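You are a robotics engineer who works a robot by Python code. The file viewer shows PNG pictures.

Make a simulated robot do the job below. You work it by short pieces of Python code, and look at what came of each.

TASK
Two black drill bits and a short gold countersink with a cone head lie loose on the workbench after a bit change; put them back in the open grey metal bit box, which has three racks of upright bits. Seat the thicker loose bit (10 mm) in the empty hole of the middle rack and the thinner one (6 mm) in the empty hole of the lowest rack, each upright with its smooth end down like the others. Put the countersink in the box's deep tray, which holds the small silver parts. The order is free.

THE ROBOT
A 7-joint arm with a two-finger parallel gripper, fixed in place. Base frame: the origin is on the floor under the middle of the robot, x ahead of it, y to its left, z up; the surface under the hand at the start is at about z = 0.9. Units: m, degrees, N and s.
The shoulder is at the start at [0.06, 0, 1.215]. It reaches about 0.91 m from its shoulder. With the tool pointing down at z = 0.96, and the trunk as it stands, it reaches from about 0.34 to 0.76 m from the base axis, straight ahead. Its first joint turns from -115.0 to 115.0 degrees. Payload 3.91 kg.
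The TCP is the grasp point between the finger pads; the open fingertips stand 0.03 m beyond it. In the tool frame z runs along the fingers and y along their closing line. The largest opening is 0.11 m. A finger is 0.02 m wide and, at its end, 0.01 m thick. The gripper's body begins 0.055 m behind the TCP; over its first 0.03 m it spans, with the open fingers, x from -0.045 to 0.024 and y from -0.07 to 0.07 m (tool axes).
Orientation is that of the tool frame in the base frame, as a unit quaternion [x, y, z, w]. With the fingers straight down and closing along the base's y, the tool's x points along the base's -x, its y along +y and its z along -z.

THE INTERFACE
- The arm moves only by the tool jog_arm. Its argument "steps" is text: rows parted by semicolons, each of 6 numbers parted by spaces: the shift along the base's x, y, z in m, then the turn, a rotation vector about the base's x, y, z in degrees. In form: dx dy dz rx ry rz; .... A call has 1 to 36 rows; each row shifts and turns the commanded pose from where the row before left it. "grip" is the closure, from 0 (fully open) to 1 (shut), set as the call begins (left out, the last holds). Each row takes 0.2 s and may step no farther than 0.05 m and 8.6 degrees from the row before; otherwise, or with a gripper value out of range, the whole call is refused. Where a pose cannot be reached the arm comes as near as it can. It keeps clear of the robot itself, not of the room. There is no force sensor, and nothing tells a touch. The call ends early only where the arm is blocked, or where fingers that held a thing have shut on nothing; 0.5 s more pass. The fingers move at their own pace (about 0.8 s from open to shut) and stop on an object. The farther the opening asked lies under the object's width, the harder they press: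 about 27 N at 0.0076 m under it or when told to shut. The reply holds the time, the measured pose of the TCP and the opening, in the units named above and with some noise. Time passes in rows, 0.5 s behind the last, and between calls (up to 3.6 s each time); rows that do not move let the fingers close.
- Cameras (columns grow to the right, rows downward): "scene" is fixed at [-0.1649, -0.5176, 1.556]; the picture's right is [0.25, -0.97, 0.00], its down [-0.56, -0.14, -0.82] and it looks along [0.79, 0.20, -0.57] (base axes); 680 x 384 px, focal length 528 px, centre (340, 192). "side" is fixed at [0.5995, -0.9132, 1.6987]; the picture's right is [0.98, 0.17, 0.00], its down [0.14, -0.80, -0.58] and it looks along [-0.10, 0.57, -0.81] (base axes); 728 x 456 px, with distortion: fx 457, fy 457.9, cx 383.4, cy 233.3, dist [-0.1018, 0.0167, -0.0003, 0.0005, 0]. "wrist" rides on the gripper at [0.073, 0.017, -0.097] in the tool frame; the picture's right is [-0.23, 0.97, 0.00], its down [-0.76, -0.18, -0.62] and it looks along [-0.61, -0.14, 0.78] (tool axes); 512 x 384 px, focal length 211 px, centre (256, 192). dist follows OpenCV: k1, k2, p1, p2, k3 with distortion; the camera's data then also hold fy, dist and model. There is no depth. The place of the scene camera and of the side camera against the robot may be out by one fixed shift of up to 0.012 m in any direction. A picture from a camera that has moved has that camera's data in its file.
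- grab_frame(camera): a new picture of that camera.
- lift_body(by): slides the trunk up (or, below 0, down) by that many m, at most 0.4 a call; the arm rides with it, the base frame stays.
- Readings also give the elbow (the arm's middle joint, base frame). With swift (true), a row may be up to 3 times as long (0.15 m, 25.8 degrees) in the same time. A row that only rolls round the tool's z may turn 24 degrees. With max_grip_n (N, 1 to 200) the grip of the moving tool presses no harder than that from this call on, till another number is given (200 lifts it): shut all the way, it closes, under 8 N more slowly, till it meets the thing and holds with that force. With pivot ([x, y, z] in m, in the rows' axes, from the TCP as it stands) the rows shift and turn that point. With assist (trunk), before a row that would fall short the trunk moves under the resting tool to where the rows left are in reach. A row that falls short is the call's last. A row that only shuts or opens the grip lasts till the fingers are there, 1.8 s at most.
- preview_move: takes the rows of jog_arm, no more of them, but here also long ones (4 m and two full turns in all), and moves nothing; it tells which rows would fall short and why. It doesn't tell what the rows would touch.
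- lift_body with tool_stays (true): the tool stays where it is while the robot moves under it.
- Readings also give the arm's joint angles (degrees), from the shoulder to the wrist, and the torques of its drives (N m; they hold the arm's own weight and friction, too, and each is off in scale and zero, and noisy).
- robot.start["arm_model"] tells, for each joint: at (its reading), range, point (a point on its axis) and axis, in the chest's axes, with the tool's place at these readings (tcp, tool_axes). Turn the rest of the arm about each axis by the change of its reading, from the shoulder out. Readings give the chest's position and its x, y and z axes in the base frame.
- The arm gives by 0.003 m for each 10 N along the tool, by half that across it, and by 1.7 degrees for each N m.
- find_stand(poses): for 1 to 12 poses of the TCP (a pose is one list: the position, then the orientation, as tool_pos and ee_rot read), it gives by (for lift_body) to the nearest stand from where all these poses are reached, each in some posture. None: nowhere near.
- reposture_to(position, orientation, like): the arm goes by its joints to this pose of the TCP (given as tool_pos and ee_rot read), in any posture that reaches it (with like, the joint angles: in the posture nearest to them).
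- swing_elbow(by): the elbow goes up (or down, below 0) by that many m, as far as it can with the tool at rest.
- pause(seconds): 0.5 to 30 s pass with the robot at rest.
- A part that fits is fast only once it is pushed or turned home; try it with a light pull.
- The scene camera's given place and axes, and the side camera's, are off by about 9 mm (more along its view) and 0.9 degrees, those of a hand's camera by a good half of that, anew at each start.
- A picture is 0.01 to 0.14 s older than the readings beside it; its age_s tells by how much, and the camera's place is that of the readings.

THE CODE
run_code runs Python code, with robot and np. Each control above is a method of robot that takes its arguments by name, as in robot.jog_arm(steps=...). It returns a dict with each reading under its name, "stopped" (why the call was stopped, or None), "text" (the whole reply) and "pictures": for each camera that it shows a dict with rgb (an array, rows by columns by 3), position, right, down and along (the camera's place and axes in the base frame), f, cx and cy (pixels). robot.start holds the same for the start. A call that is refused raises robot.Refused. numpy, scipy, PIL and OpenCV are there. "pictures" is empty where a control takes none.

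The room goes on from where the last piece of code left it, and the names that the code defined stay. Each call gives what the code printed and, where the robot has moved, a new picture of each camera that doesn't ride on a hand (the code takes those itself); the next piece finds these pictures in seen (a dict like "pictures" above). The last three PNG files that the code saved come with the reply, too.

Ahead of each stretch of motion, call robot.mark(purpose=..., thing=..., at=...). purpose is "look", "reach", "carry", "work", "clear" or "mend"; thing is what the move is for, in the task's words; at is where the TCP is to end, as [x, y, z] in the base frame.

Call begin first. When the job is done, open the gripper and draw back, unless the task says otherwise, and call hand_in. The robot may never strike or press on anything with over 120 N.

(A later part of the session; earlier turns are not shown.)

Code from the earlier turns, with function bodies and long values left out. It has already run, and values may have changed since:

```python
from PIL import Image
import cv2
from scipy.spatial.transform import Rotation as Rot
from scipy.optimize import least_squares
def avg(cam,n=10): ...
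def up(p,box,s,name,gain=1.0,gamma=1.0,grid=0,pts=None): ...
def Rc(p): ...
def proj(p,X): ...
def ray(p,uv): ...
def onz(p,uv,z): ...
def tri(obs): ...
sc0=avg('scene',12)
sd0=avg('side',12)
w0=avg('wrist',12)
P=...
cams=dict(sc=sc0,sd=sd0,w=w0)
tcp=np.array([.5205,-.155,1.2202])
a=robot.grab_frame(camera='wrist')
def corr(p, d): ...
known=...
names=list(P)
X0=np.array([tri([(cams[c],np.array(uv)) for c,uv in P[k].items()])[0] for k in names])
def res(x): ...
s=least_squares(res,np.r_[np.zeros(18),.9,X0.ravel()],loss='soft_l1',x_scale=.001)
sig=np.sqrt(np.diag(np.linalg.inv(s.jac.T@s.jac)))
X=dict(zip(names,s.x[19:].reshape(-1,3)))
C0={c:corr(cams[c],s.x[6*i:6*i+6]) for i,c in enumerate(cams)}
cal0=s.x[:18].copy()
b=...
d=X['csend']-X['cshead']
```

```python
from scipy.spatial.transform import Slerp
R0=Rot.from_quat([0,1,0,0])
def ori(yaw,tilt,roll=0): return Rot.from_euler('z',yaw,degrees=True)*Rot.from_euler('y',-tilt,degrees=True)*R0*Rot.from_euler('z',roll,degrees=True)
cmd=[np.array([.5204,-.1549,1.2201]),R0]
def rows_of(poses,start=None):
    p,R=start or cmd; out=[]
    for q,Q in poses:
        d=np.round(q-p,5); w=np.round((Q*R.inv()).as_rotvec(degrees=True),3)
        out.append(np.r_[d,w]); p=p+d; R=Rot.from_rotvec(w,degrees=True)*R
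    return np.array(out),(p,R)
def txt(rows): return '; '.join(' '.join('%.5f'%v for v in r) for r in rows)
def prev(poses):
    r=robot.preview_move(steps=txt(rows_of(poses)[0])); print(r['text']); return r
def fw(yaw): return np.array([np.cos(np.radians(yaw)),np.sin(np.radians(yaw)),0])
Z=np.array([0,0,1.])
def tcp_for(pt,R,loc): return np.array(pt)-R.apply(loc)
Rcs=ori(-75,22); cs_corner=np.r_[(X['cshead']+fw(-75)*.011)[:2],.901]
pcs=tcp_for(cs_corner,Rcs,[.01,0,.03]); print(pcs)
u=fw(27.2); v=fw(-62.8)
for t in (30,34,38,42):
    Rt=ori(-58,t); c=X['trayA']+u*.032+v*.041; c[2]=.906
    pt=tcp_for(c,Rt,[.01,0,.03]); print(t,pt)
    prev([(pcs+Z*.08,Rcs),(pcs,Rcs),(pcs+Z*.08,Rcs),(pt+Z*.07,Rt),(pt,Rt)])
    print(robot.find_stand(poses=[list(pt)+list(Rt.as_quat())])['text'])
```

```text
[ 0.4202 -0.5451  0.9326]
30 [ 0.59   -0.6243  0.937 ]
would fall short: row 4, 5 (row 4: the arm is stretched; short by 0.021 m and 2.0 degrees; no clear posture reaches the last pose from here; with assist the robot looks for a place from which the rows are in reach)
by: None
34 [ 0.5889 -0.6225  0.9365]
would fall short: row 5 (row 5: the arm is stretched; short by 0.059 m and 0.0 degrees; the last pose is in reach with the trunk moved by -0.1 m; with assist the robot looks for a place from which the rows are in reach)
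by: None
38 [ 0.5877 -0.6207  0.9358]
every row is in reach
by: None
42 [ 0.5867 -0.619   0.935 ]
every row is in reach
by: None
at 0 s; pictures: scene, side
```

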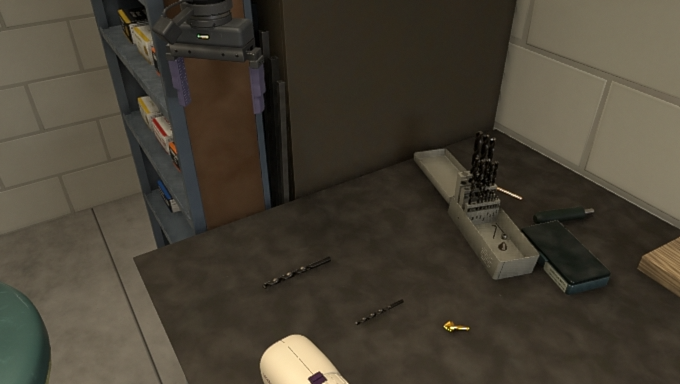

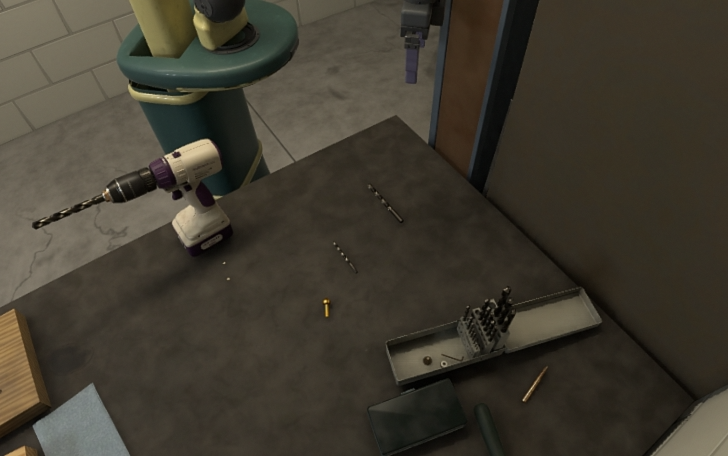

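```python
from scipy.special import comb
par=np.r_[cmd[0],0,0,0.]   # x y z yaw tilt roll
def pose(a): return (np.array(a[:3]),ori(*a[3:6]))
def bez(ctrl,n=400):
    c=np.array(ctrl,float); m=len(c)-1; t=np.linspace(0,1,n)[:,None]
    return sum(comb(m,i)*t**i*(1-t)**(m-i)*c[i] for i in range(m+1))
def sample(dense,vmax=.035,wmax=8.0,ramp=2.0):
    Rs=Rot.concatenate([ori(*a[3:6]) for a in dense])
    dl=np.linalg.norm(np.diff(dense[:,:3],axis=0),axis=1)/vmax; da=np.degrees((Rs[1:]*Rs[:-1].inv()).magnitude())/wmax
    s=np.r_[0,np.cumsum((dl**4+da**4)**.25+1e-12)]
    n=1
    while True:
        k=np.arange(n); w=np.minimum(1,np.minimum(k+1,n-k)/(ramp+1))
        if w.sum()>=s[-1]: break
        n+=1
    ss=np.cumsum(w)/w.sum()*s[-1]
    return np.array([np.interp(ss,s,dense[:,j]) for j in range(6)]).T
log=[]
def run(pars,**kw):
    global cmd,par,last
    rows,end=rows_of([pose(a) for a in pars])
    last=robot.jog_arm(steps=txt(rows),**kw)
    cmd=list(end); par=np.array(pars[-1])
    e=np.array(last['tool_pos'])-cmd[0]; er=(Rot.from_quat(last['ee_rot'])*cmd[1].inv()).as_rotvec(degrees=True)
    print(len(rows),'rows; stopped:',last['stopped'],'t',last['time_s'],'pos',last['tool_pos'],'err mm',np.round(e*1e3,1),'deg',np.round(er,2),'open',last['opening'])
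    print('  q',last['joint angles'],'tau',last['joint torques'],'elbow',last['elbow'],'chest',last['chest position'], list(last['pictures']))
    log.append((par.copy(),{k:v for k,v in last.items() if k!='pictures'}))
    return last
V={}
def snap(name,fixed=True):
    d=dict(w=avg('wrist',8),cmd=(cmd[0].copy(),cmd[1]),pos=np.array(last['tool_pos']),rot=Rot.from_quat(last['ee_rot']),open=last['opening'])
    if fixed: d['sc']=avg('scene',8); d['sd']=avg('side',8)
    V[name]=d
    for lab,(p,R) in dict(cmd=d['cmd'],read=(d['pos'],d['rot'])).items():
        print('  cam in tool',lab,np.round(R.inv().apply(d['w']['position']-p)*1e3,2),R.inv().apply(d['w']['along']),R.inv().apply(d['w']['right']))
    return d
V['s']=dict(w=w0,sc=sc0,sd=sd0,cmd=(cmd[0].copy(),cmd[1]),pos=np.array(robot.start['tool_pos']),rot=Rot.from_quat(robot.start['ee_rot']),open=.11)
Rcs=ori(-75,24); pcs=tcp_for(cs_corner,Rcs,[.01,0,.03])
hov=np.r_[pcs-Rcs.apply([0,0,.045]),-75,24,0]
path=sample(bez([par,np.r_[.44,-.38,1.16,-55,16,0],np.r_[pcs-Rcs.apply([0,0,.13]),-75,24,0],hov]))
print(path)
prev([pose(a) for a in path])
robot.mark(purpose='reach',thing='gold countersink',at=list(map(float,pcs)))
dense=bez([par,np.r_[.44,-.38,1.16,-55,16,0],np.r_[pcs-Rcs.apply([0,0,.13]),-75,24,0],hov])
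run(sample(dense[:200],ramp=1),grip=.68)
d=snap('m1'); up(d['w'],(0,0,512,384),2,'a.png',1.3,.85)
```

```text
[[  0.5173  -0.1637   1.2177  -2.1367   0.6227   0.    ]
 [  0.511   -0.1812   1.2127  -6.3915   1.8694   0.    ]
 [  0.5017  -0.2076   1.2045 -12.722    3.7418   0.    ]
 [  0.4925  -0.234    1.1955 -18.9818   5.6154   0.    ]
 [  0.4833  -0.2604   1.1855 -25.1586   7.4876   0.    ]
 [  0.4743  -0.2869   1.1745 -31.2369   9.3548   0.    ]
 [  0.4654  -0.3134   1.1623 -37.1968  11.2123   0.    ]
 [  0.4567  -0.3398   1.1489 -43.0123  13.0532   0.    ]
 [  0.4483  -0.3661   1.1341 -48.6485  14.8677   0.    ]
 [  0.4403  -0.3922   1.1176 -54.0581  16.6418   0.    ]
 [  0.4327  -0.4179   1.0994 -59.1749  18.3545   0.    ]
 [  0.4259  -0.4431   1.0792 -63.9045  19.974    0.    ]
 [  0.4202  -0.4673   1.0566 -68.1099  21.4516   0.    ]
 [  0.4159  -0.4899   1.0316 -71.5886  22.7102   0.    ]
 [  0.4138  -0.5101   1.0039 -74.0392  23.6273   0.    ]
 [  0.4142  -0.5216   0.984  -74.8834  23.9539   0.    ]
 [  0.4152  -0.5264   0.9736 -75.      24.       0.    ]]
every row is in reach
11 rows; stopped: None t 2.7 pos [0.4358, -0.4124, 1.1032] err mm [ 1.4 -0.3 -0.6] deg [0.11 0.02 0.03] open 0.0347
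  q [34.1, 37.4, -17.8, 102.0, 17.6, 25.0, -3.5] tau [-0.48, -17.3, -1.21, -7.26, 0.15, -0.44, -0.15] elbow [0.2744, -0.1589, 1.5019] chest [-0.0003, 0.0002, 1.2144] []
  cam in tool cmd [ 72.51  16.31 -97.57] [-0.6076 -0.1413  0.7815] [-0.2277  0.9737 -0.001 ]
  cam in tool read [ 73.46  15.41 -98.27] [-0.6089 -0.1422  0.7803] [-0.228   0.9737 -0.0006]
at 3 s; pictures: scene, side, a.png
```

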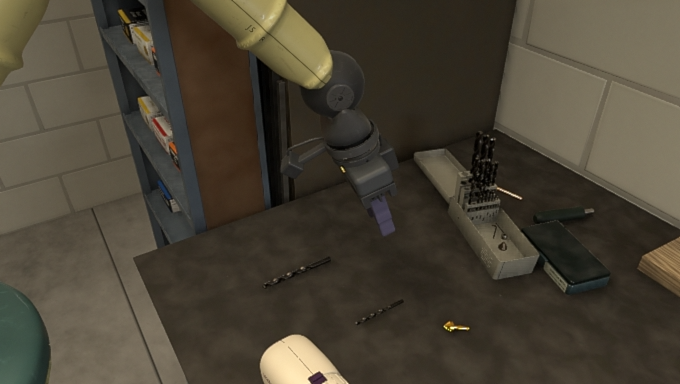

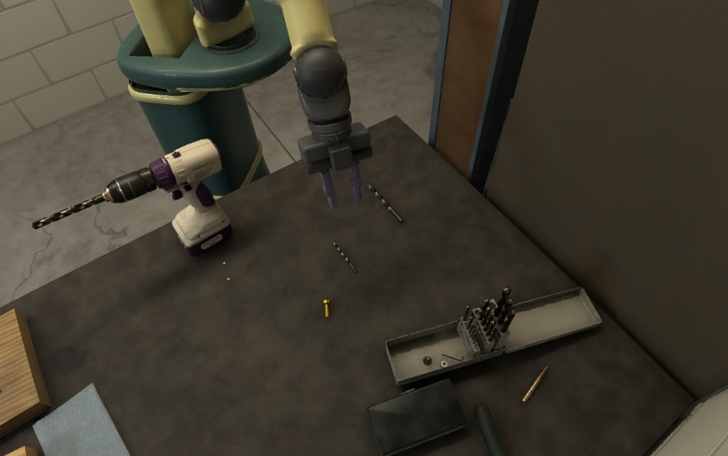

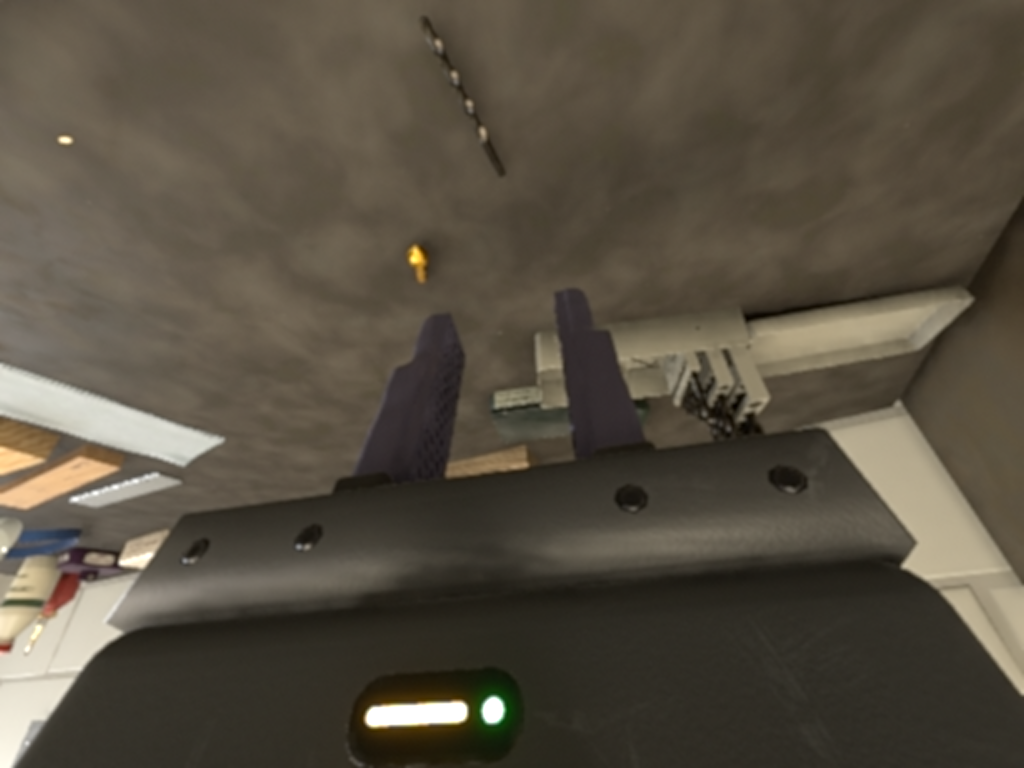

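```python
wc=corr(d['w'],cal0[12:18])
for k in ('b6tip','b6end','csend','cshead','trayA','h10'): print(k,proj(wc,X[k])*2)
run(sample(dense[199:],ramp=1.5))
d=snap('m2'); wc=corr(d['w'],cal0[12:18])
up(d['w'],(0,0,512,384),2,'a.png',1.3,.85)
up(d['w'],(180,70,330,200),7,'b.png',1.4,.85,10,pts=[proj(wc,X[k]) for k in ('csend','cshead')])
```

```text
b6tip [425.2136   9.2607]
b6end [506.5161 171.3012]
csend [424.0455 278.2552]
cshead [420.122  254.0046]
trayA [541.5339 368.2627]
h10 [728.9341 386.7058]
7 rows; stopped: None t 4.6 pos [0.4148, -0.5239, 0.9752] err mm [-0.4  2.5  1.6] deg [-0.22  0.13 -0.16] open 0.0347
  q [41.1, 58.6, -19.3, 88.2, 24.3, 13.9, 4.4] tau [0.23, -20.98, -2.13, -6.6, 0.11, -0.54, -0.14] elbow [0.3144, -0.2384, 1.3852] chest [-0.0002, 0.0001, 1.2144] []
  cam in tool cmd [ 73.36  17.35 -99.46] [-0.6082 -0.145   0.7803] [-0.2286  0.9734  0.0027]
  cam in tool read [ 71.44  16.55 -97.25] [-0.6059 -0.141   0.7829] [-0.2274  0.9737 -0.0006]
at 5 s; pictures: scene, side, a.png, b.png
```

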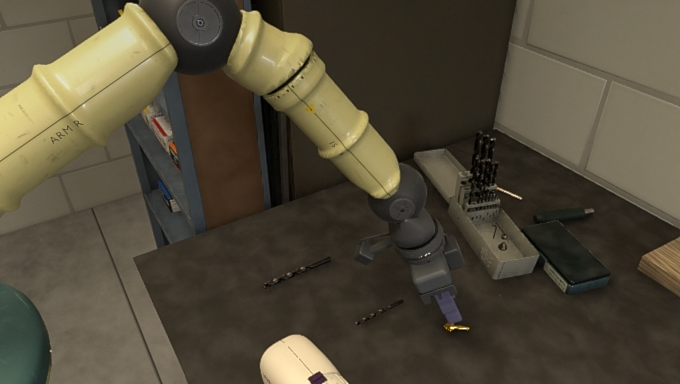

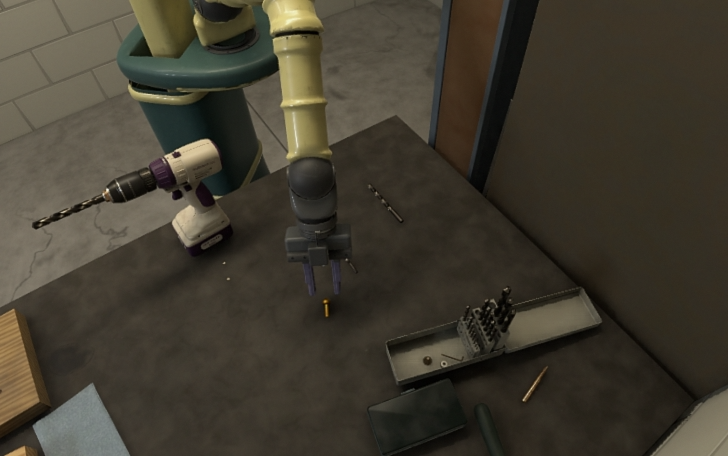

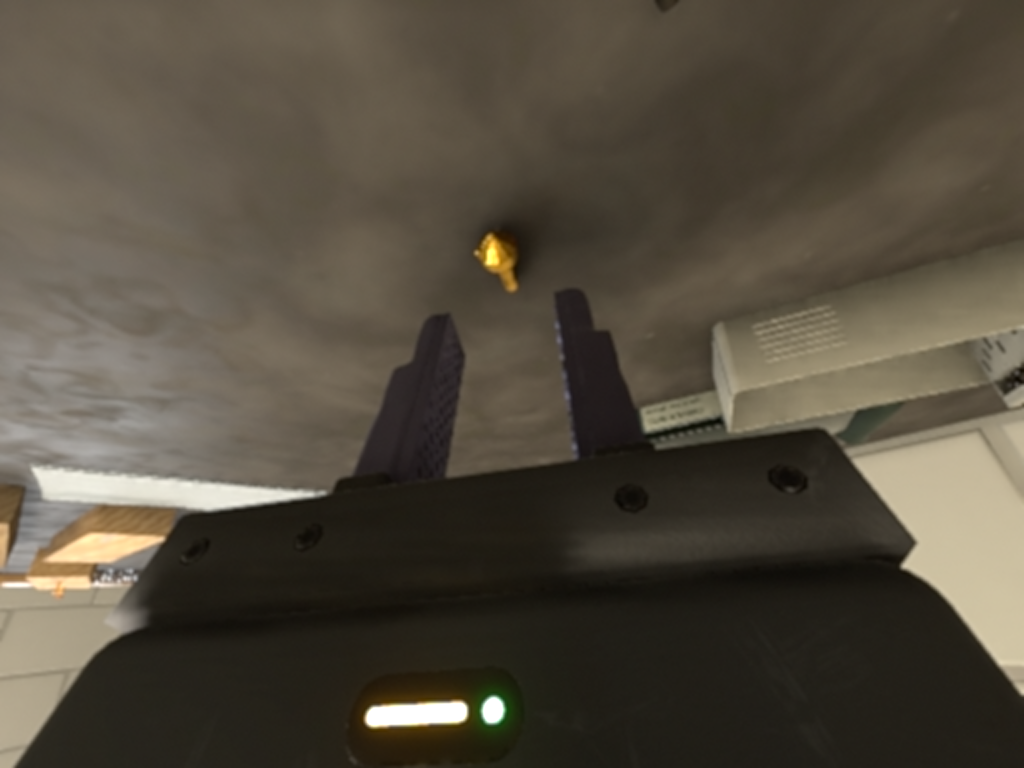

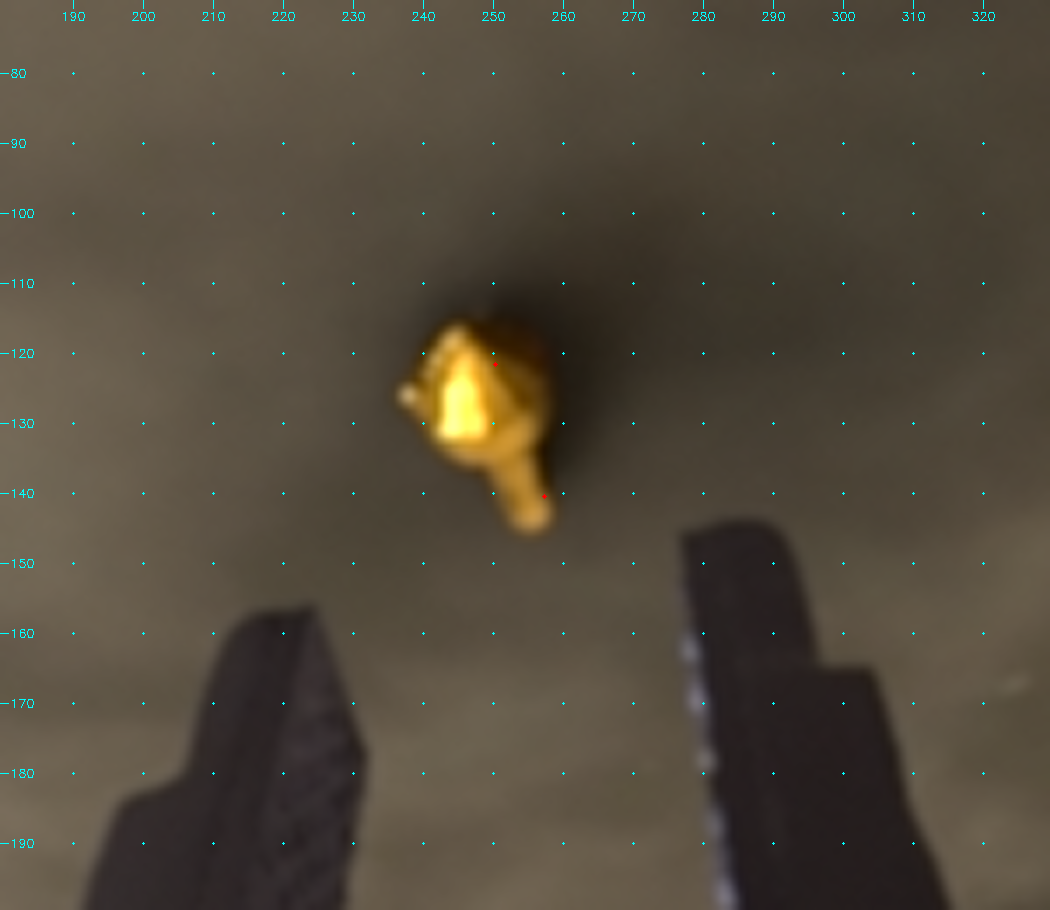

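```python
def ortho(p,z=.9,x0=.2,x1=.9,y0=-.85,y1=-.1,res=.001):
    xs=np.arange(x0,x1,res); ys=np.arange(y1,y0,-res); G=np.stack(np.meshgrid(xs,ys),-1)
    W=np.c_[G.reshape(-1,2),np.full(G.shape[0]*G.shape[1],z)]
    uv=proj(p,W); dep=(W-p['position'])@p['along']; uv[dep<.02]=-100
    uv=uv.reshape(G.shape).astype(np.float32)
    return cv2.remap(p['flt'].astype(np.float32),uv[...,0],uv[...,1],cv2.INTER_CUBIC),uv,G
ims=[ortho(corr(V[k]['w'],cal0[12:18]))[0] for k in ('s','m1','m2')]+[ortho(C0['sd'])[0]]
def hp(a):
    g=np.log(a.mean(2).clip(1,255)); return cv2.GaussianBlur(g,(0,0),1.5)-cv2.GaussianBlur(g,(0,0),8)
H=[np.clip(hp(a)*2000+128,0,255).astype(np.uint8) for a in ims]
Image.fromarray(np.vstack([np.hstack(H[:2]),np.hstack(H[2:])])).save('a.png')
up(V['m1']['w'],(190,0,300,150),7,'b.png',1.4,.85,10)
up(V['m1']['w'],(240,135,500,230),6,'c.png',1.4,.85,10)
```

```text
at 5 s; pictures: a.png, b.png, c.png
```

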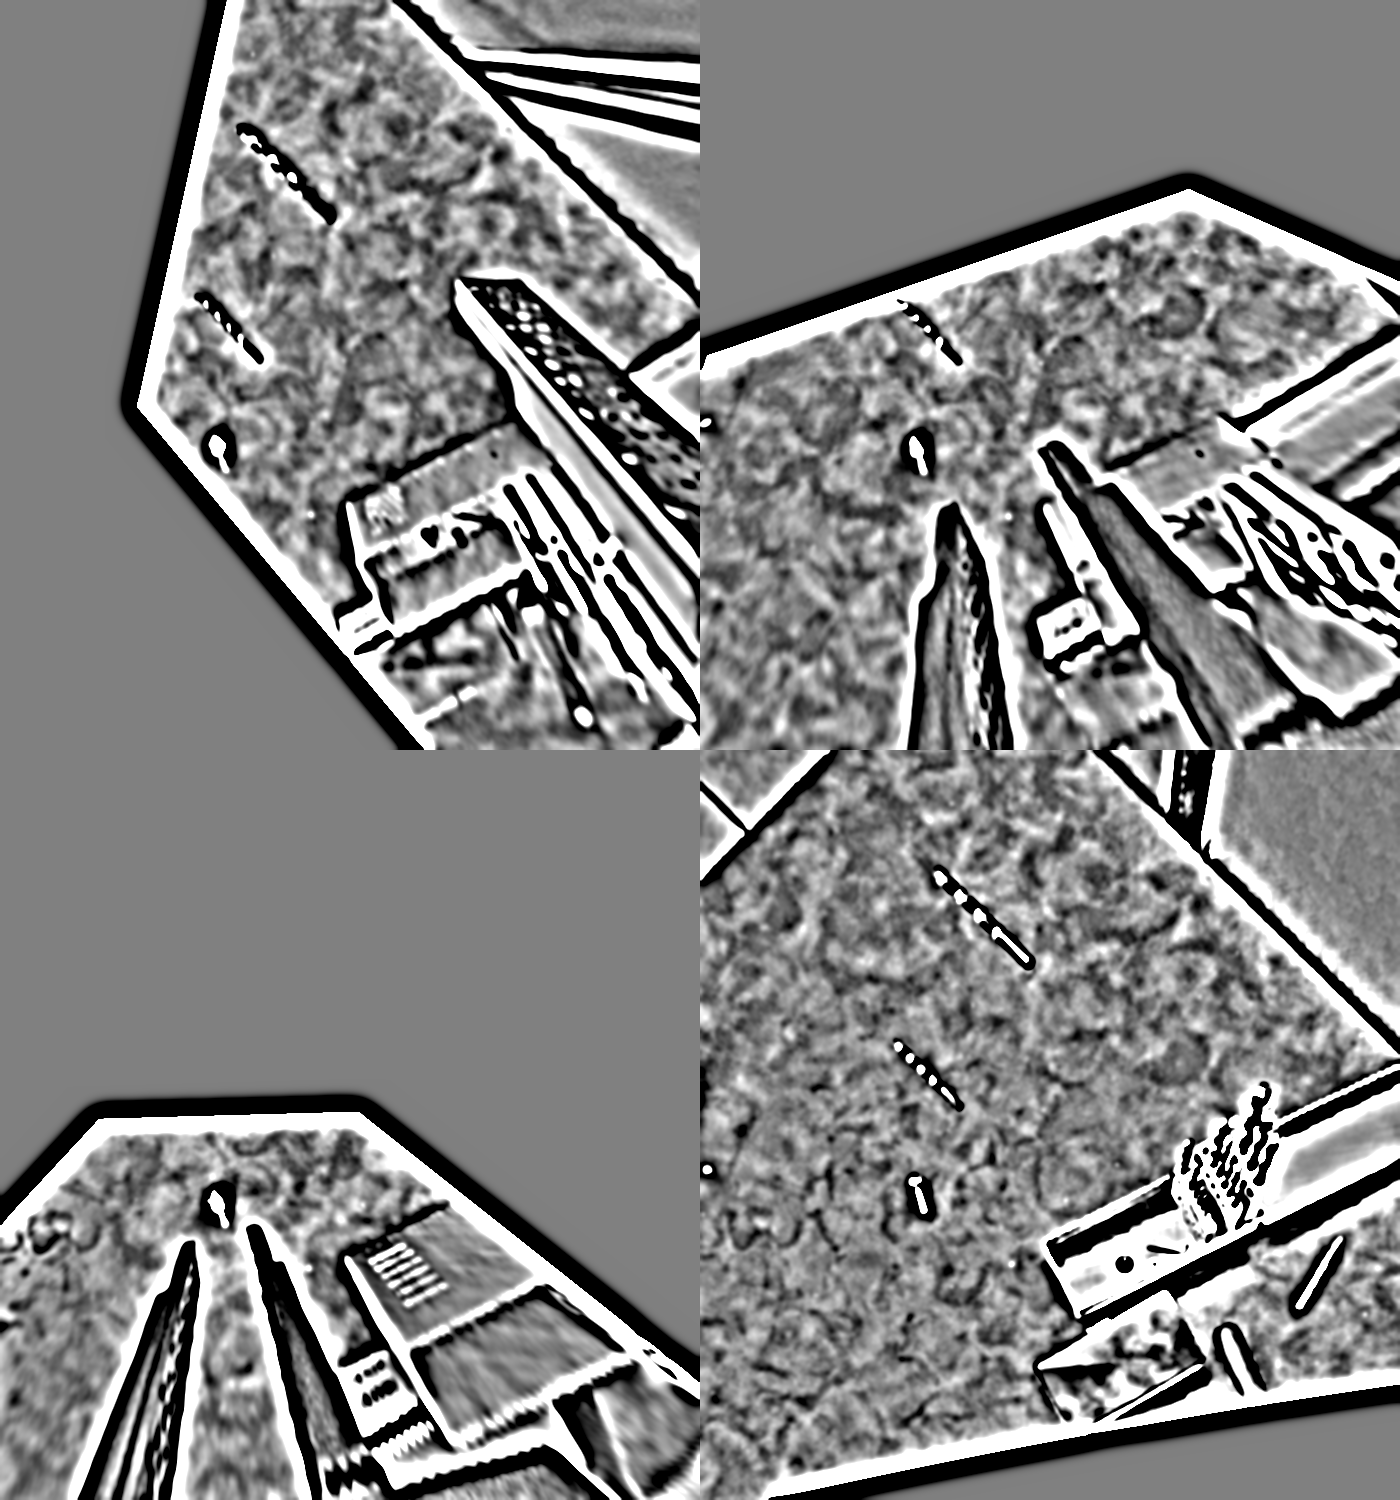

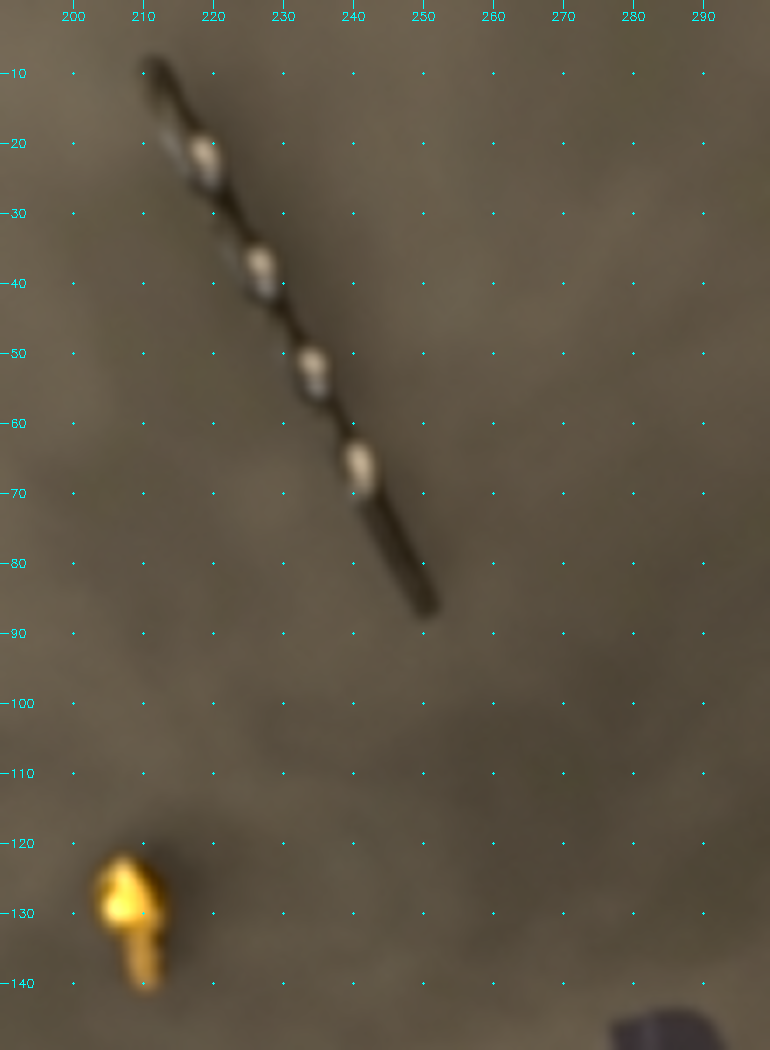

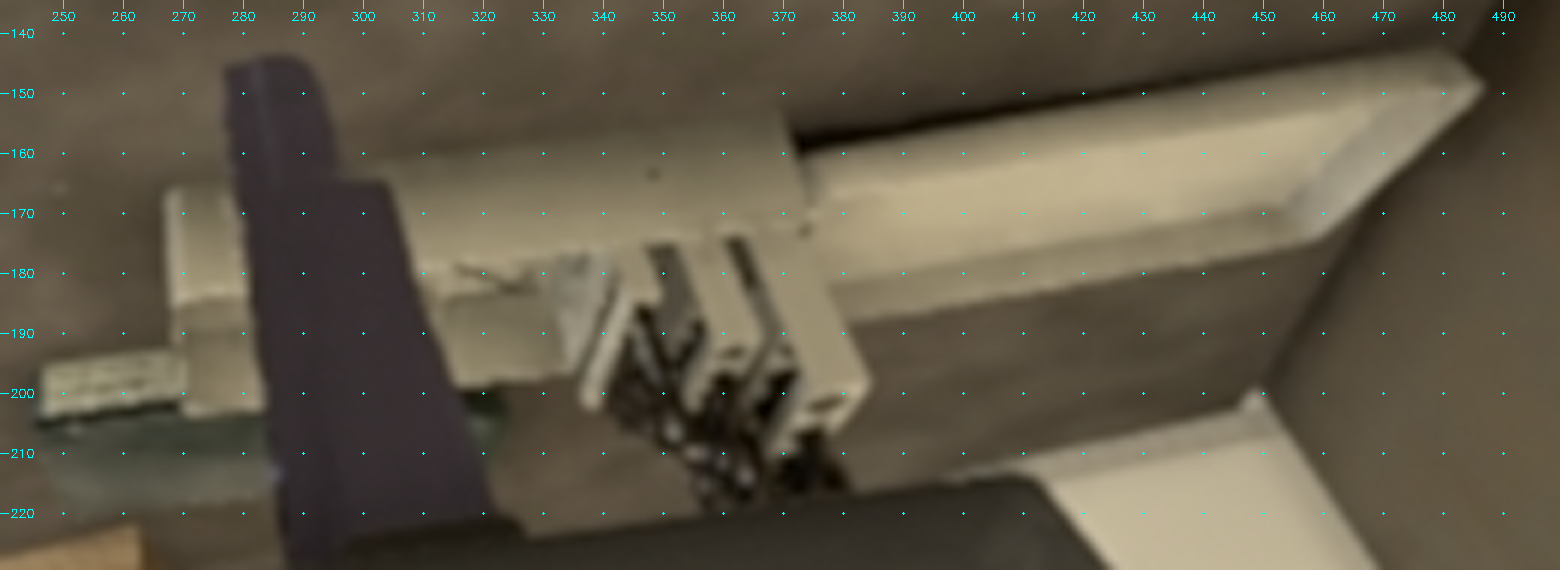

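```python
import time, itertools
he_p=np.array([.073,.017,-.097]); al=np.array([-.6074,-.1416,.7817]); al/=np.linalg.norm(al); ri=np.cross(al,[0,0,1]); ri/=np.linalg.norm(ri); he_R=np.array([ri,np.cross(al,ri),al])
camT0=dict(position=he_p,right=he_R[0],down=he_R[1],along=he_R[2],f=210.6,cx=255.5,cy=191.5)
for c in (sc0,sd0): c['cx']-=.5; c['cy']-=.5
ST=dict(sc=cal0[:6].copy(),sd=cal0[6:12].copy(),he=cal0[12:18].copy(),zt=np.array([.9]),fl=np.zeros(4))
def toolprior(d):
    w=d['w']; Rw=Rot.from_matrix(Rc(w).T@he_R); pw=w['position']-Rw.apply(he_p)
    return [(d['pos'],d['rot']),(pw,Rw),d['cmd']]
def toolpose(k,S=None):
    S=S or ST; p,R=V[k]['cmd']; x=S.get('T'+k,np.zeros(6)); return p+x[:3],Rot.from_rotvec(x[3:])*R
def camT(S=None):
    S=S or ST; c=corr(camT0,S['he']); c['f']=210.6*(1+S['fl'][0]); return c
def camat(p,R,S=None):
    c=camT(S); M=R.as_matrix(); c['position']=p+M@c['position']
    for a in('right','down','along'): c[a]=M@c[a]
    return c
def cam(k,S=None):
    S=S or ST
    if k=='sc': c=corr(sc0,S['sc']); c['f']*=1+S['fl'][1]; return c
    if k=='sd': c=corr(sd0,S['sd']); c['f']*=1+S['fl'][2]; c['fy']*=1+S['fl'][2]; return c
    c=camat(*toolpose(k,S),S); c['flt']=V[k]['w']['flt']; c['rgb']=V[k]['w']['rgb']; return c
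def rays(p,uv):
    x=np.c_[(uv[:,0]-p['cx'])/p['f'],(uv[:,1]-p['cy'])/p.get('fy',p['f'])]
    if 'dist' in p: x=cv2.undistortPoints(x[:,None,:],np.eye(3),np.array(p['dist']))[:,0]
    return np.c_[x,np.ones(len(x))]@Rc(p)
def onzs(p,uv,z):
    d=rays(p,uv); return p['position']+d*((z-p['position'][2])/d[:,2])[:,None]
def boxpts(lo,hi): return np.array(list(itertools.product(*zip(lo,hi))))
Bo=np.r_[X['trayA'][:2],.9]
OBJ=[Bo+boxpts((-.006,-.008,0),(.2,.08,.045))@np.array([u,v,Z]),Bo+boxpts((.2,-.012,0),(.41,.1,.025))@np.array([u,v,Z]),Bo+boxpts((.13,0,0),(.2,.08,.19))@np.array([u,v,Z]),Bo+boxpts((-.06,.08,0),(.25,.3,.03))@np.array([u,v,Z])]
for a_,b_,r_ in (('b10tip','b10end',.012),('b6tip','b6end',.009),('cshead','csend',.017)):
    OBJ.append(np.vstack([np.r_[X[q][:2],.9]+boxpts((-r_,-r_,0),(r_,r_,r_)) for q in (a_,b_)]))
def mask(k,c):
    m=np.ones(c['flt'].shape[:2],np.uint8)
    def cut(cc,Y):
        Y=np.vstack([Y]+[Y*t+Y[j]*(1-t) for j in range(len(Y)) for t in(.25,.5)])
        Y=Y[(Y-cc['position'])@cc['along']>.01]
        if len(Y)>2: cv2.fillConvexPoly(m,cv2.convexHull(np.clip(proj(cc,Y),-2e4,2e4).astype(np.int32)),0)
    for Y in OBJ: cut(c,Y)
    if k not in('sc','sd'):
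        cv2.fillPoly(m,[np.array([(0,384),(50,308),(87,254),(415,208),(478,258),(512,350),(512,384)])],0)
        o=V[k]['open']/2
        for sg in(1,-1): cut(camT(),boxpts((-.011,sg*(o-.001),-.055),(.011,sg*(o+.017),.031)))
        if 'held' in V[k]: cut(camT(),V[k]['held'])
    g=np.log(c['flt'].mean(2).clip(1,255)).astype(np.float32)
    e=np.abs(cv2.GaussianBlur(g,(0,0),.8)-cv2.GaussianBlur(g,(0,0),2.5))>.05
    m[cv2.dilate(e.astype(np.uint8),np.ones((5,5)))>0]=0
    m[:2]=0;m[-2:]=0;m[:,:2]=0;m[:,-2:]=0
    return cv2.erode(m,np.ones((3,3)))
OR={}
def mkortho(k):
    c=cam(k); a,uv,G=ortho(c,ST['zt'][0],.2,.95,-.9,-.05)
    m=cv2.remap(mask(k,c),uv[...,0],uv[...,1],cv2.INTER_NEAREST).astype(np.float32)
    dist=np.linalg.norm(G-c['position'][:2],axis=2); m[dist>3*(c['position'][2]-.9)]=0
    m[(G[...,0]+G[...,1]>.47)|(G[...,0]-G[...,1]<.45)]=0
    g=np.log(a.mean(2).clip(1,255)); B=lambda s:cv2.GaussianBlur(g*m,(0,0),s)/(cv2.GaussianBlur(m,(0,0),s)+1e-6)
    OR[k]=dict(h=((B(1.3)-B(6))*m).astype(np.float32),m=m,G=G,c=c,z=ST['zt'][0])
M={}
def match(a,b,h=16,r=6,step=16):
    A,B=OR[a],OR[b]; ok=cv2.blur(A['m']*B['m'],(2*h+5,2*h+5)); out=[]
    for i in range(h+r,ok.shape[0]-h-r-1,step):
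        for j in range(h+r,ok.shape[1]-h-r-1,step):
            if ok[i,j]<.97: continue
            n=cv2.matchTemplate(B['h'][i-h-r:i+h+r+1,j-h-r:j+h+r+1],A['h'][i-h:i+h+1,j-h:j+h+1],cv2.TM_CCOEFF_NORMED)
            y,x=np.unravel_index(n.argmax(),n.shape)
            if n[y,x]<.8 or min(x,y)==0 or max(x,y)==2*r: continue
            g=np.array([n[y,x+1]-n[y,x-1],n[y+1,x]-n[y-1,x]])/2; xy=(n[y+1,x+1]+n[y-1,x-1]-n[y+1,x-1]-n[y-1,x+1])/4
            Hs=np.array([[n[y,x+1]+n[y,x-1]-2*n[y,x],xy],[xy,n[y+1,x]+n[y-1,x]-2*n[y,x]]]); o=-np.linalg.solve(Hs,g)
            if abs(o).max()>1: continue
            Pa=np.r_[A['G'][i,j],A['z']]; Pb=np.r_[A['G'][i,j]+np.array([x-r+o[0],-(y-r+o[1])])*.001,B['z']]
            out.append(np.r_[proj(A['c'],Pa),proj(B['c'],Pb),n[y,x]])
    if len(out)>=4: M[a,b]=np.array(out)
    else: M.pop((a,b),None)
    return len(out)
FING=[([.01,.055,.03],(333,133.5)),([-.01,.055,.03],(333,160.5)),([.01,-.055,.03],(174.5,164.7)),([-.01,-.055,.03],(186.3,186)),
      ([.01,.0175,.03],(276.7,145.5)),([.01,-.0175,.03],(224.6,155.7)),([-.01,-.0175,.03],(232.3,177.5))]
OBS={k:{('s' if c=='w' else c):uv for c,uv in P[k].items()} for k in P}
OBS['b6tip']['m1']=(211.3,8);OBS['b6end']['m1']=(250.8,87);OBS['csend']['m1']=(210.3,139.3);OBS['csend']['m2']=(255.4,142.8)
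OBS['cshead']['m1']=(208.3,128.5);OBS['cshead']['m2']=(248.7,125.5)
OBS['h10']['m1']=(361.4,193.3);OBS['h13']['m1']=(377,201.7);OBS['lidA']['m1']=(486.5,149);OBS['lidB']['m1']=(459,174.3)
del OBS['trayAb']
HT=dict(b10tip=.005,b10end=.005,b6tip=.003,b6end=.003,tcorner=0)
KN=[('s',c,R0.inv().apply(Y-tcp),uv) for c,Y,uv in known if c!='w']
SIG={}
def resid(S,verbose=False):
    cs={k:cam(k,S) for k in ['sc','sd']+list(V)}; zt=S['zt'][0]
    r=[S['sc'][:3]/.01,S['sc'][3:]/.011,S['sd'][:3]/.01,S['sd'][3:]/.011,S['he'][:3]/.003,S['he'][3:]/.007,S['fl']/.004]
    for k in V:
        p,R=toolpose(k,S)
        for (q,Q),sp,sr in zip(toolprior(V[k]),(.0008,.0008,.001),(.002,.002,.003)):
            r+= [(p-q)/sp,(R*Q.inv()).as_rotvec()/sr]
    for (a,b),m in M.items():
        e=(onzs(cs[a],m[:,:2],zt)-onzs(cs[b],m[:,2:4],zt))[:,:2]
        if verbose>1: print(a,b,len(m),np.round(np.median(np.abs(e))*1.48e3,2),end=' | ')
        r.append((e/(.002*np.sqrt(1.01-m[:,4:5]))).ravel())
    ct=camT(S); e=proj(ct,np.array([f[0] for f in FING]))-np.array([f[1] for f in FING]); r.append(e.ravel()/.6)
    if verbose: print('\nfing',np.round(e.ravel(),1))
    for k,c,Y,uv in KN:
        p,R=toolpose(k,S); r.append((proj(cs[c],p+R.apply(Y))-uv)/.7)
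    for k,o in OBS.items():
        A=np.zeros((3,3));b=np.zeros(3)
        for c,uv in o.items():
            d=ray(cs[c],uv);W=(np.eye(3)-np.outer(d,d))*(cs[c]['f']/np.linalg.norm(X[k]-cs[c]['position']))**2;A+=W;b+=W@cs[c]['position']
        Y=np.linalg.solve(A,b); e=np.array([proj(cs[c],Y)-uv for c,uv in o.items()]); r.append(e.ravel()/SIG.get(k,.6))
        if k in HT: r.append([(Y[2]-zt-HT[k])/.001])
        if verbose: X[k]=Y
        if verbose>1: print(k,Y,np.round(e.ravel(),1))
    return np.concatenate(r)
def BA(verbose=2,nfev=12):
    for k in V: ST.setdefault('T'+k,np.zeros(6))
    for k,o in OBS.items():
        if k not in X: X[k]=tri([(cam(c),np.array(uv)) for c,uv in o.items()])[0]
    keys=list(ST); idx=np.cumsum([len(ST[k]) for k in keys])[:-1]
    un=lambda x:dict(zip(keys,np.split(x,idx)))
    s=least_squares(lambda x:resid(un(x)),np.concatenate([ST[k] for k in keys]),loss='soft_l1',x_scale='jac',max_nfev=nfev)
    ST.update(un(s.x)); sg=un(np.sqrt(np.diag(np.linalg.inv(s.jac.T@s.jac)))); resid(ST,verbose)
    for k in keys: print(k,np.round(ST[k]*1e3,2),'+-',np.round(sg[k]*1e3,1))
t0=time.time()
for it in range(2):
    for k in ['sc','sd']+list(V): mkortho(k)
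    for a,b in itertools.combinations(OR,2): match(a,b,r=9 if it==0 else 4)
    BA(2 if it else 1); print(time.time()-t0)
```

```text
fing [-0.5  0.5 -0.6 -0.1  0.9  0.1  0.6  0.4 -1.7 -0.3  0.6 -0.7  1.   0.6]
sc [-13.75  -0.73  17.96   0.06  12.29  15.11] +- [1.3 0.6 2.1 0.4 1.6 1. ]
sd [-2.66 -1.11 -1.22 -3.21 -2.96 -4.12] +- [1.3 0.9 3.1 0.5 1.2 1.5]
he [  2.36  -0.41  -3.95  -2.05  -1.5  -14.74] +- [0.3 0.3 0.5 1.  1.7 1.3]
zt [899.66] +- [0.8]
fl [ 0.48 -0.77  0.22  0.  ] +- [0.8 1.4 2.6 4. ]
Ts [-0.21 -0.74  0.57 -0.79  0.08  1.08] +- [0.5 0.6 0.5 1.  0.9 0.8]
Tm1 [ 0.16 -0.55  0.29  0.48 -1.89  1.16] +- [0.4 0.4 0.4 0.9 0.9 0.8]
Tm2 [-0.19  2.66  1.46 -1.14  2.26 -3.2 ] +- [0.4 0.5 0.5 0.9 0.9 0.9]
2.2212541103363037
sc sd 189 0.29 | sc s 250 0.16 | sc m1 166 0.15 | sc m2 50 0.26 | sd s 167 0.33 | sd m1 105 0.33 | sd m2 54 0.25 | s m1 153 0.18 | s m2 47 0.3 | m1 m2 85 0.36 | 
fing [-0.5  0.5 -0.6 -0.1  1.   0.1  0.7  0.4 -1.6 -0.3  0.6 -0.7  1.   0.6]
b10tip [ 0.4367 -0.2266  0.9057] [-0.   0.1  0.  -0.1 -0.1  0.1]
b10end [ 0.5306 -0.318   0.9038] [-0.4  0.   0.2  0.2 -0.4 -0. ]
b6tip [ 0.3952 -0.3944  0.9017] [ 0.3 -0.   0.  -0.2  0.6  0.5 -0.3 -0.3]
b6end [ 0.4601 -0.4596  0.9028] [-0.2  0.1 -0.1  0.1 -0.1  0.   0.1  0.2]
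csend [ 0.4248 -0.5671  0.9023] [-0.7 -0.1  0.1  0.5  0.2  0.1  0.1  0.3 -0.2  0.1]
cshead [ 0.4173 -0.5381  0.9093] [ 0.1 -0.3 -0.   0.2  0.2  0.2  0.2 -0.6 -0.3  0.2]
trayA [ 0.5457 -0.6097  0.9426] [ 0.4 -0.3 -0.1 -0.1  0.9 -0.6]
trayB [ 0.5777 -0.6749  0.941 ] [ 0.5  0.2  0.2 -0.4  0.4 -0.1]
lidA [ 0.9032 -0.4261  0.9216] [-0.2  0.7 -0.9  0.3  0.3  2.7 -0.2 -0.5]
lidB [ 0.939  -0.4943  0.9222] [-0.1  0.1  0.1 -0.1 -0.5  0.2]
h10 [ 0.6955 -0.5442  0.9797] [-0.1  0.  -0.   0.1  0.   0.1]
h6 [ 0.6801 -0.5604  0.9596] [-0.1 -0.1 -0.1  0.2]
h13 [ 0.7176 -0.5376  0.9984] [-0.4 -0.  -0.4  0.5  0.5  0.3]
top65 [ 0.6749 -0.5519  1.0105] [ 0.4  0.3  0.2 -0.4]
top95 [ 0.6995 -0.5547  1.0464] [ 0.2  0.2  0.1 -0.2]
topbig [ 0.7229 -0.5522  1.0862] [ 0.1  0.1  0.  -0.1]
cone [ 0.6232 -0.6202  0.912 ] [-0.1 -0.2 -0.1  0.2 -0.  -0.4]
washer [ 0.6525 -0.6224  0.9143] [-0.5 -0.1 -0.1  0.4 -0.5  0.1]
tcorner [0.4587 0.0317 0.8993] [-0.4 -0.1 -0.4  0.2 -0.4  0.7]
sc [-13.51  -0.66  18.42   0.14  11.84  14.94] +- [1.3 0.6 2.  0.4 1.6 1. ]
sd [-2.81 -1.56  0.33 -3.45 -2.87 -4.48] +- [1.3 0.9 3.1 0.5 1.2 1.5]
he [  2.29  -0.34  -4.04  -1.79  -1.23 -14.94] +- [0.3 0.3 0.5 0.9 1.6 1.3]
zt [899.81] +- [0.7]
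fl [ 0.61 -0.7  -0.79 -0.  ] +- [0.7 1.3 2.6 4. ]
Ts [-0.23 -0.74  0.54 -0.62  0.08  1.08] +- [0.5 0.6 0.5 1.  0.9 0.8]
Tm1 [ 0.23 -0.46  0.27  0.46 -1.82  1.27] +- [0.4 0.4 0.4 0.9 0.9 0.9]
Tm2 [-0.08  2.78  1.49 -1.11  2.36 -3.25] +- [0.4 0.5 0.5 0.9 0.9 0.9]
3.971435785293579
at 5 s; pictures: none, as the robot has not moved
```

```python
cs_corner=np.r_[(X['cshead']+fw(-75.5)*.0145)[:2],.901]
pcs=tcp_for(cs_corner,Rcs,[.01,0,.03])
run(sample(bez([par,np.r_[pcs,-75,24,0]]),vmax=.02))
d=snap('m3')
def update(k,r=7,verbose=1):
    d=V[k]; (p1,R1),(p2,R2),(p0,R_)=toolprior(d)
    ST['T'+k]=np.r_[(p1+p2)/2-p0,((R1*R_.inv()).as_rotvec()+(R2*R_.inv()).as_rotvec())/2]
    mkortho(k); print('matches',[(a,match(a,k,r=r)) for a in OR if a!=k]); BA(verbose); mkortho(k)
update('m3')
p,R=toolpose('m3'); print('corner',p+R.apply([.01,0,.03]))
print([R.inv().apply(X[k]-p) for k in('cshead','csend')])
up(d['w'],(180,90,330,220),7,'b.png',1.6,.8,10,pts=[proj(cam('m3'),X[k]) for k in ('csend','cshead')])
up(d['sc'],(420,290,500,350),10,'a.png',1.6,.8,10)
```

```text
5 rows; stopped: None t 5.9 pos [0.4206, -0.5487, 0.9322] err mm [ 0.5  0.5 -0.3] deg [-0.14  0.07 -0.14] open 0.0347
  q [43.4, 65.7, -18.5, 80.3, 24.5, 14.5, 4.6] tau [0.32, -21.58, -2.33, -6.24, 0.12, -0.57, -0.13] elbow [0.3225, -0.2598, 1.3448] chest [-0.0001, 0.0, 1.2144] []
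  cam in tool cmd [ 72.14  15.9  -97.06] [-0.6071 -0.1452  0.7812] [-0.2285  0.9735  0.0034]
  cam in tool read [ 71.53  14.94 -97.34] [-0.6057 -0.1422  0.7828] [-0.2269  0.9739  0.0014]
matches [('sc', 17), ('sd', 25), ('s', 21), ('m1', 29), ('m2', 60)]

fing [-0.5  0.5 -0.6 -0.1  1.2  0.   0.9  0.3 -1.5 -0.2  0.8 -0.7  1.1  0.6]
sc [-13.22  -0.63  17.73   0.18  11.81  14.86] +- [1.2 0.6 1.8 0.4 1.6 1. ]
sd [-2.99 -1.18 -1.18 -3.38 -2.76 -4.62] +- [1.2 0.8 2.9 0.5 1.1 1.4]
he [  2.18  -0.32  -4.25  -1.85  -0.96 -15.02] +- [0.4 0.2 0.5 0.8 1.6 1.2]
zt [899.69] +- [0.6]
fl [ 0.57 -1.02 -0.46  0.  ] +- [0.7 1.3 2.6 4. ]
Ts [-0.22 -0.76  0.68 -0.76  0.08  0.98] +- [0.5 0.6 0.5 0.9 0.8 0.8]
Tm1 [ 0.25 -0.81  0.28  0.31 -1.81  1.08] +- [0.3 0.4 0.3 0.8 0.8 0.8]
Tm2 [-0.03  2.24  1.38 -1.1   2.58 -3.42] +- [0.4 0.4 0.4 0.8 0.8 0.8]
Tm3 [-0.33  0.8   0.03 -0.97  1.18 -1.72] +- [0.4 0.4 0.4 0.9 0.9 0.9]
corner [ 0.4205 -0.5514  0.901 ]
[array([0.0187, 0.0001, 0.0172]), array([-0.0058, -0.0001,  0.0358])]
at 6 s; pictures: scene, side, b.png, a.png
```

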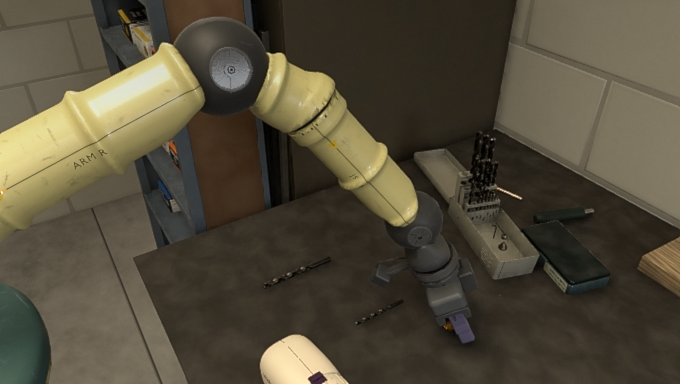

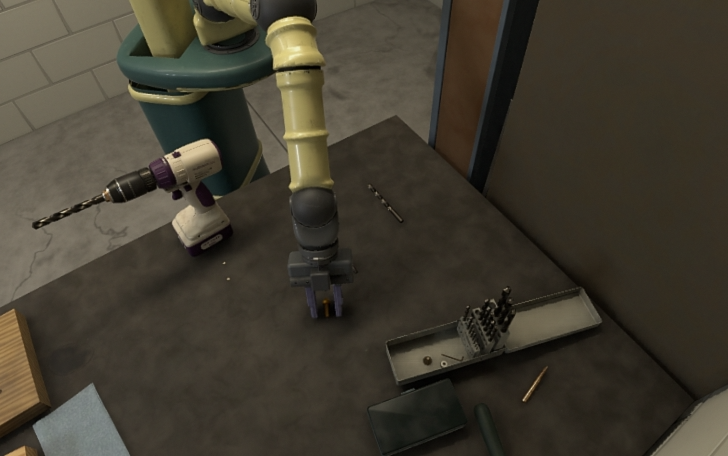

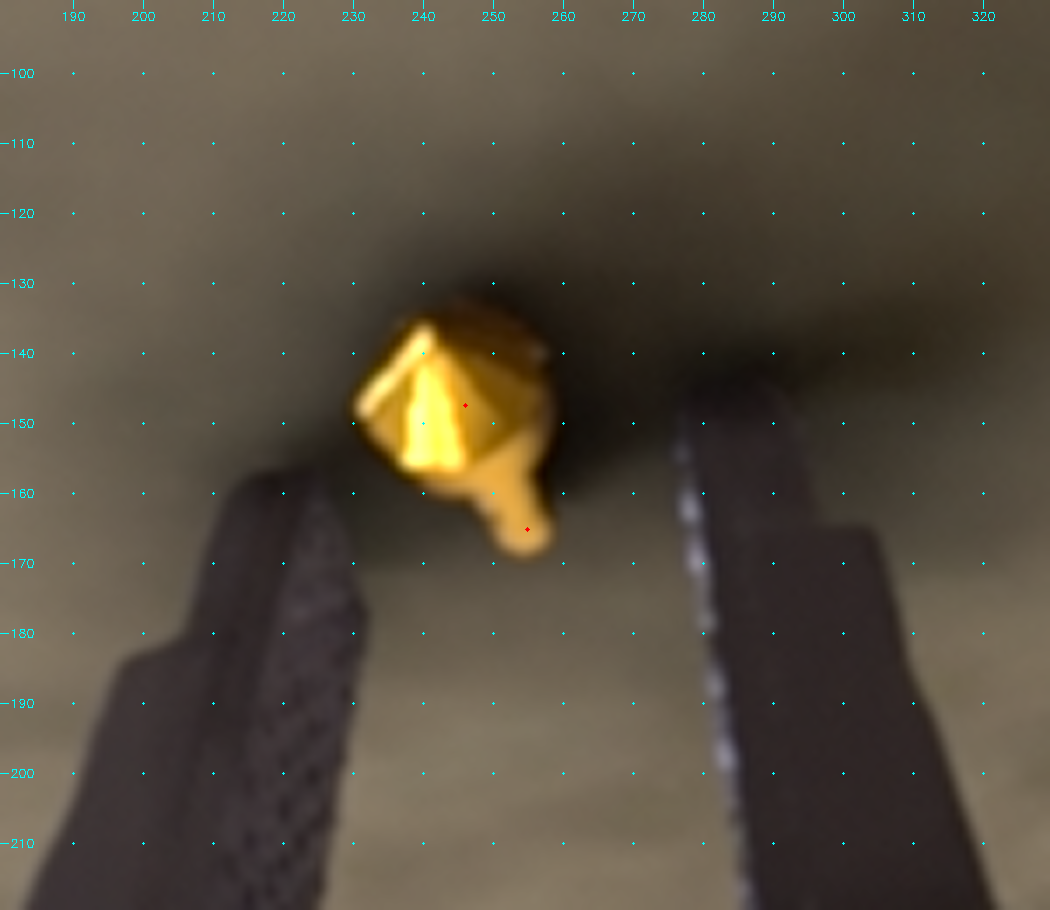

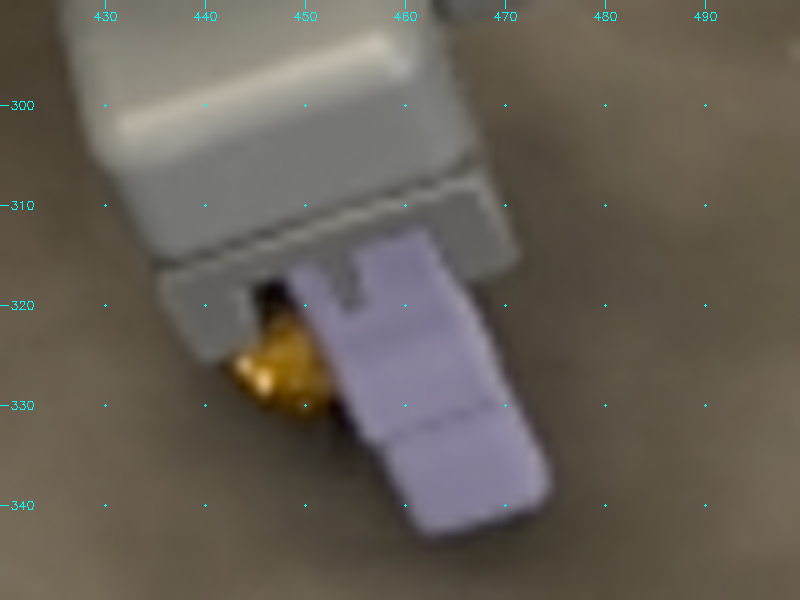

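```python
run([par],grip=1.0)
assert .002<last['opening']<.012
Rt=ori(-55,40); c=X['trayA']+u*.032+v*.042; c[2]=.9085
pt=tcp_for(c,Rt,[.01,0,.03]); print(pt)
robot.mark(purpose='carry',thing='gold countersink',at=list(map(float,pt)))
hv=np.r_[pt+Z*.06-fw(-55)*.01,-55,40,0]
path=sample(bez([par,par+[0,0,.085,0,2,0],np.r_[.52,-.58,1.025,-58,38,0],hv]),vmax=.03)
print(path)
prev([pose(a) for a in path]+[(pt,Rt)])
run(path)
d=snap('m4'); d['held']=boxpts((-.01,-.01,0),(.035,.01,.04))
up(d['w'],(0,0,512,384),2,'a.png',1.3,.85)
```

```text
1 rows; stopped: None t 6.7 pos [0.4202, -0.5479, 0.9331] err mm [0.1 1.3 0.6] deg [-0.14  0.07 -0.14] open 0.0046
  q [43.4, 65.6, -18.5, 80.3, 24.5, 14.5, 4.6] tau [-0.07, -21.4, -2.39, -6.73, 0.13, -0.51, -0.04] elbow [0.3225, -0.2598, 1.3448] chest [-0.0002, 0.0, 1.2144] []
[ 0.5868 -0.6235  0.9379]
[[  0.4205  -0.5493   0.9418 -74.9289  24.2683   0.    ]
 [  0.4242  -0.5505   0.9599 -74.3117  25.1259   0.    ]
 [  0.4377  -0.5549   0.9835 -72.1355  27.2033   0.    ]
 [  0.4584  -0.562    0.9996 -68.9482  29.8222   0.    ]
 [  0.4823  -0.5707   1.0084 -65.4719  32.4924   0.    ]
 [  0.5075  -0.5805   1.0118 -62.1125  34.9758   0.    ]
 [  0.5328  -0.5912   1.0108 -59.0998  37.1446   0.    ]
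 [  0.5575  -0.6028   1.0061 -56.64    38.8764   0.    ]
 [  0.5734  -0.611    1.001  -55.4342  39.7071   0.    ]
 [  0.5811  -0.6153   0.9979 -55.      40.       0.    ]]
every row is in reach
10 rows; stopped: None t 9.2 pos [0.5816, -0.6161, 0.9987] err mm [ 0.5 -0.8  0.8] deg [ 0.36  0.2  -0.35] open 0.0
  q [43.5, 76.4, -15.8, 43.3, 18.3, 22.1, -1.1] tau [0.19, -24.85, -1.17, -9.43, 0.2, -0.79, -0.11] elbow [0.3339, -0.274, 1.2727] chest [-0.0001, 0.0001, 1.2144] []
  cam in tool cmd [ 71.83  16.8  -98.9 ] [-0.6029 -0.147   0.7842] [-0.2315  0.9728  0.0043]
  cam in tool read [ 73.87  16.11 -98.46] [-0.6092 -0.1413  0.7804] [-0.2266  0.974  -0.0006]
at 9 s; pictures: scene, side, a.png
```

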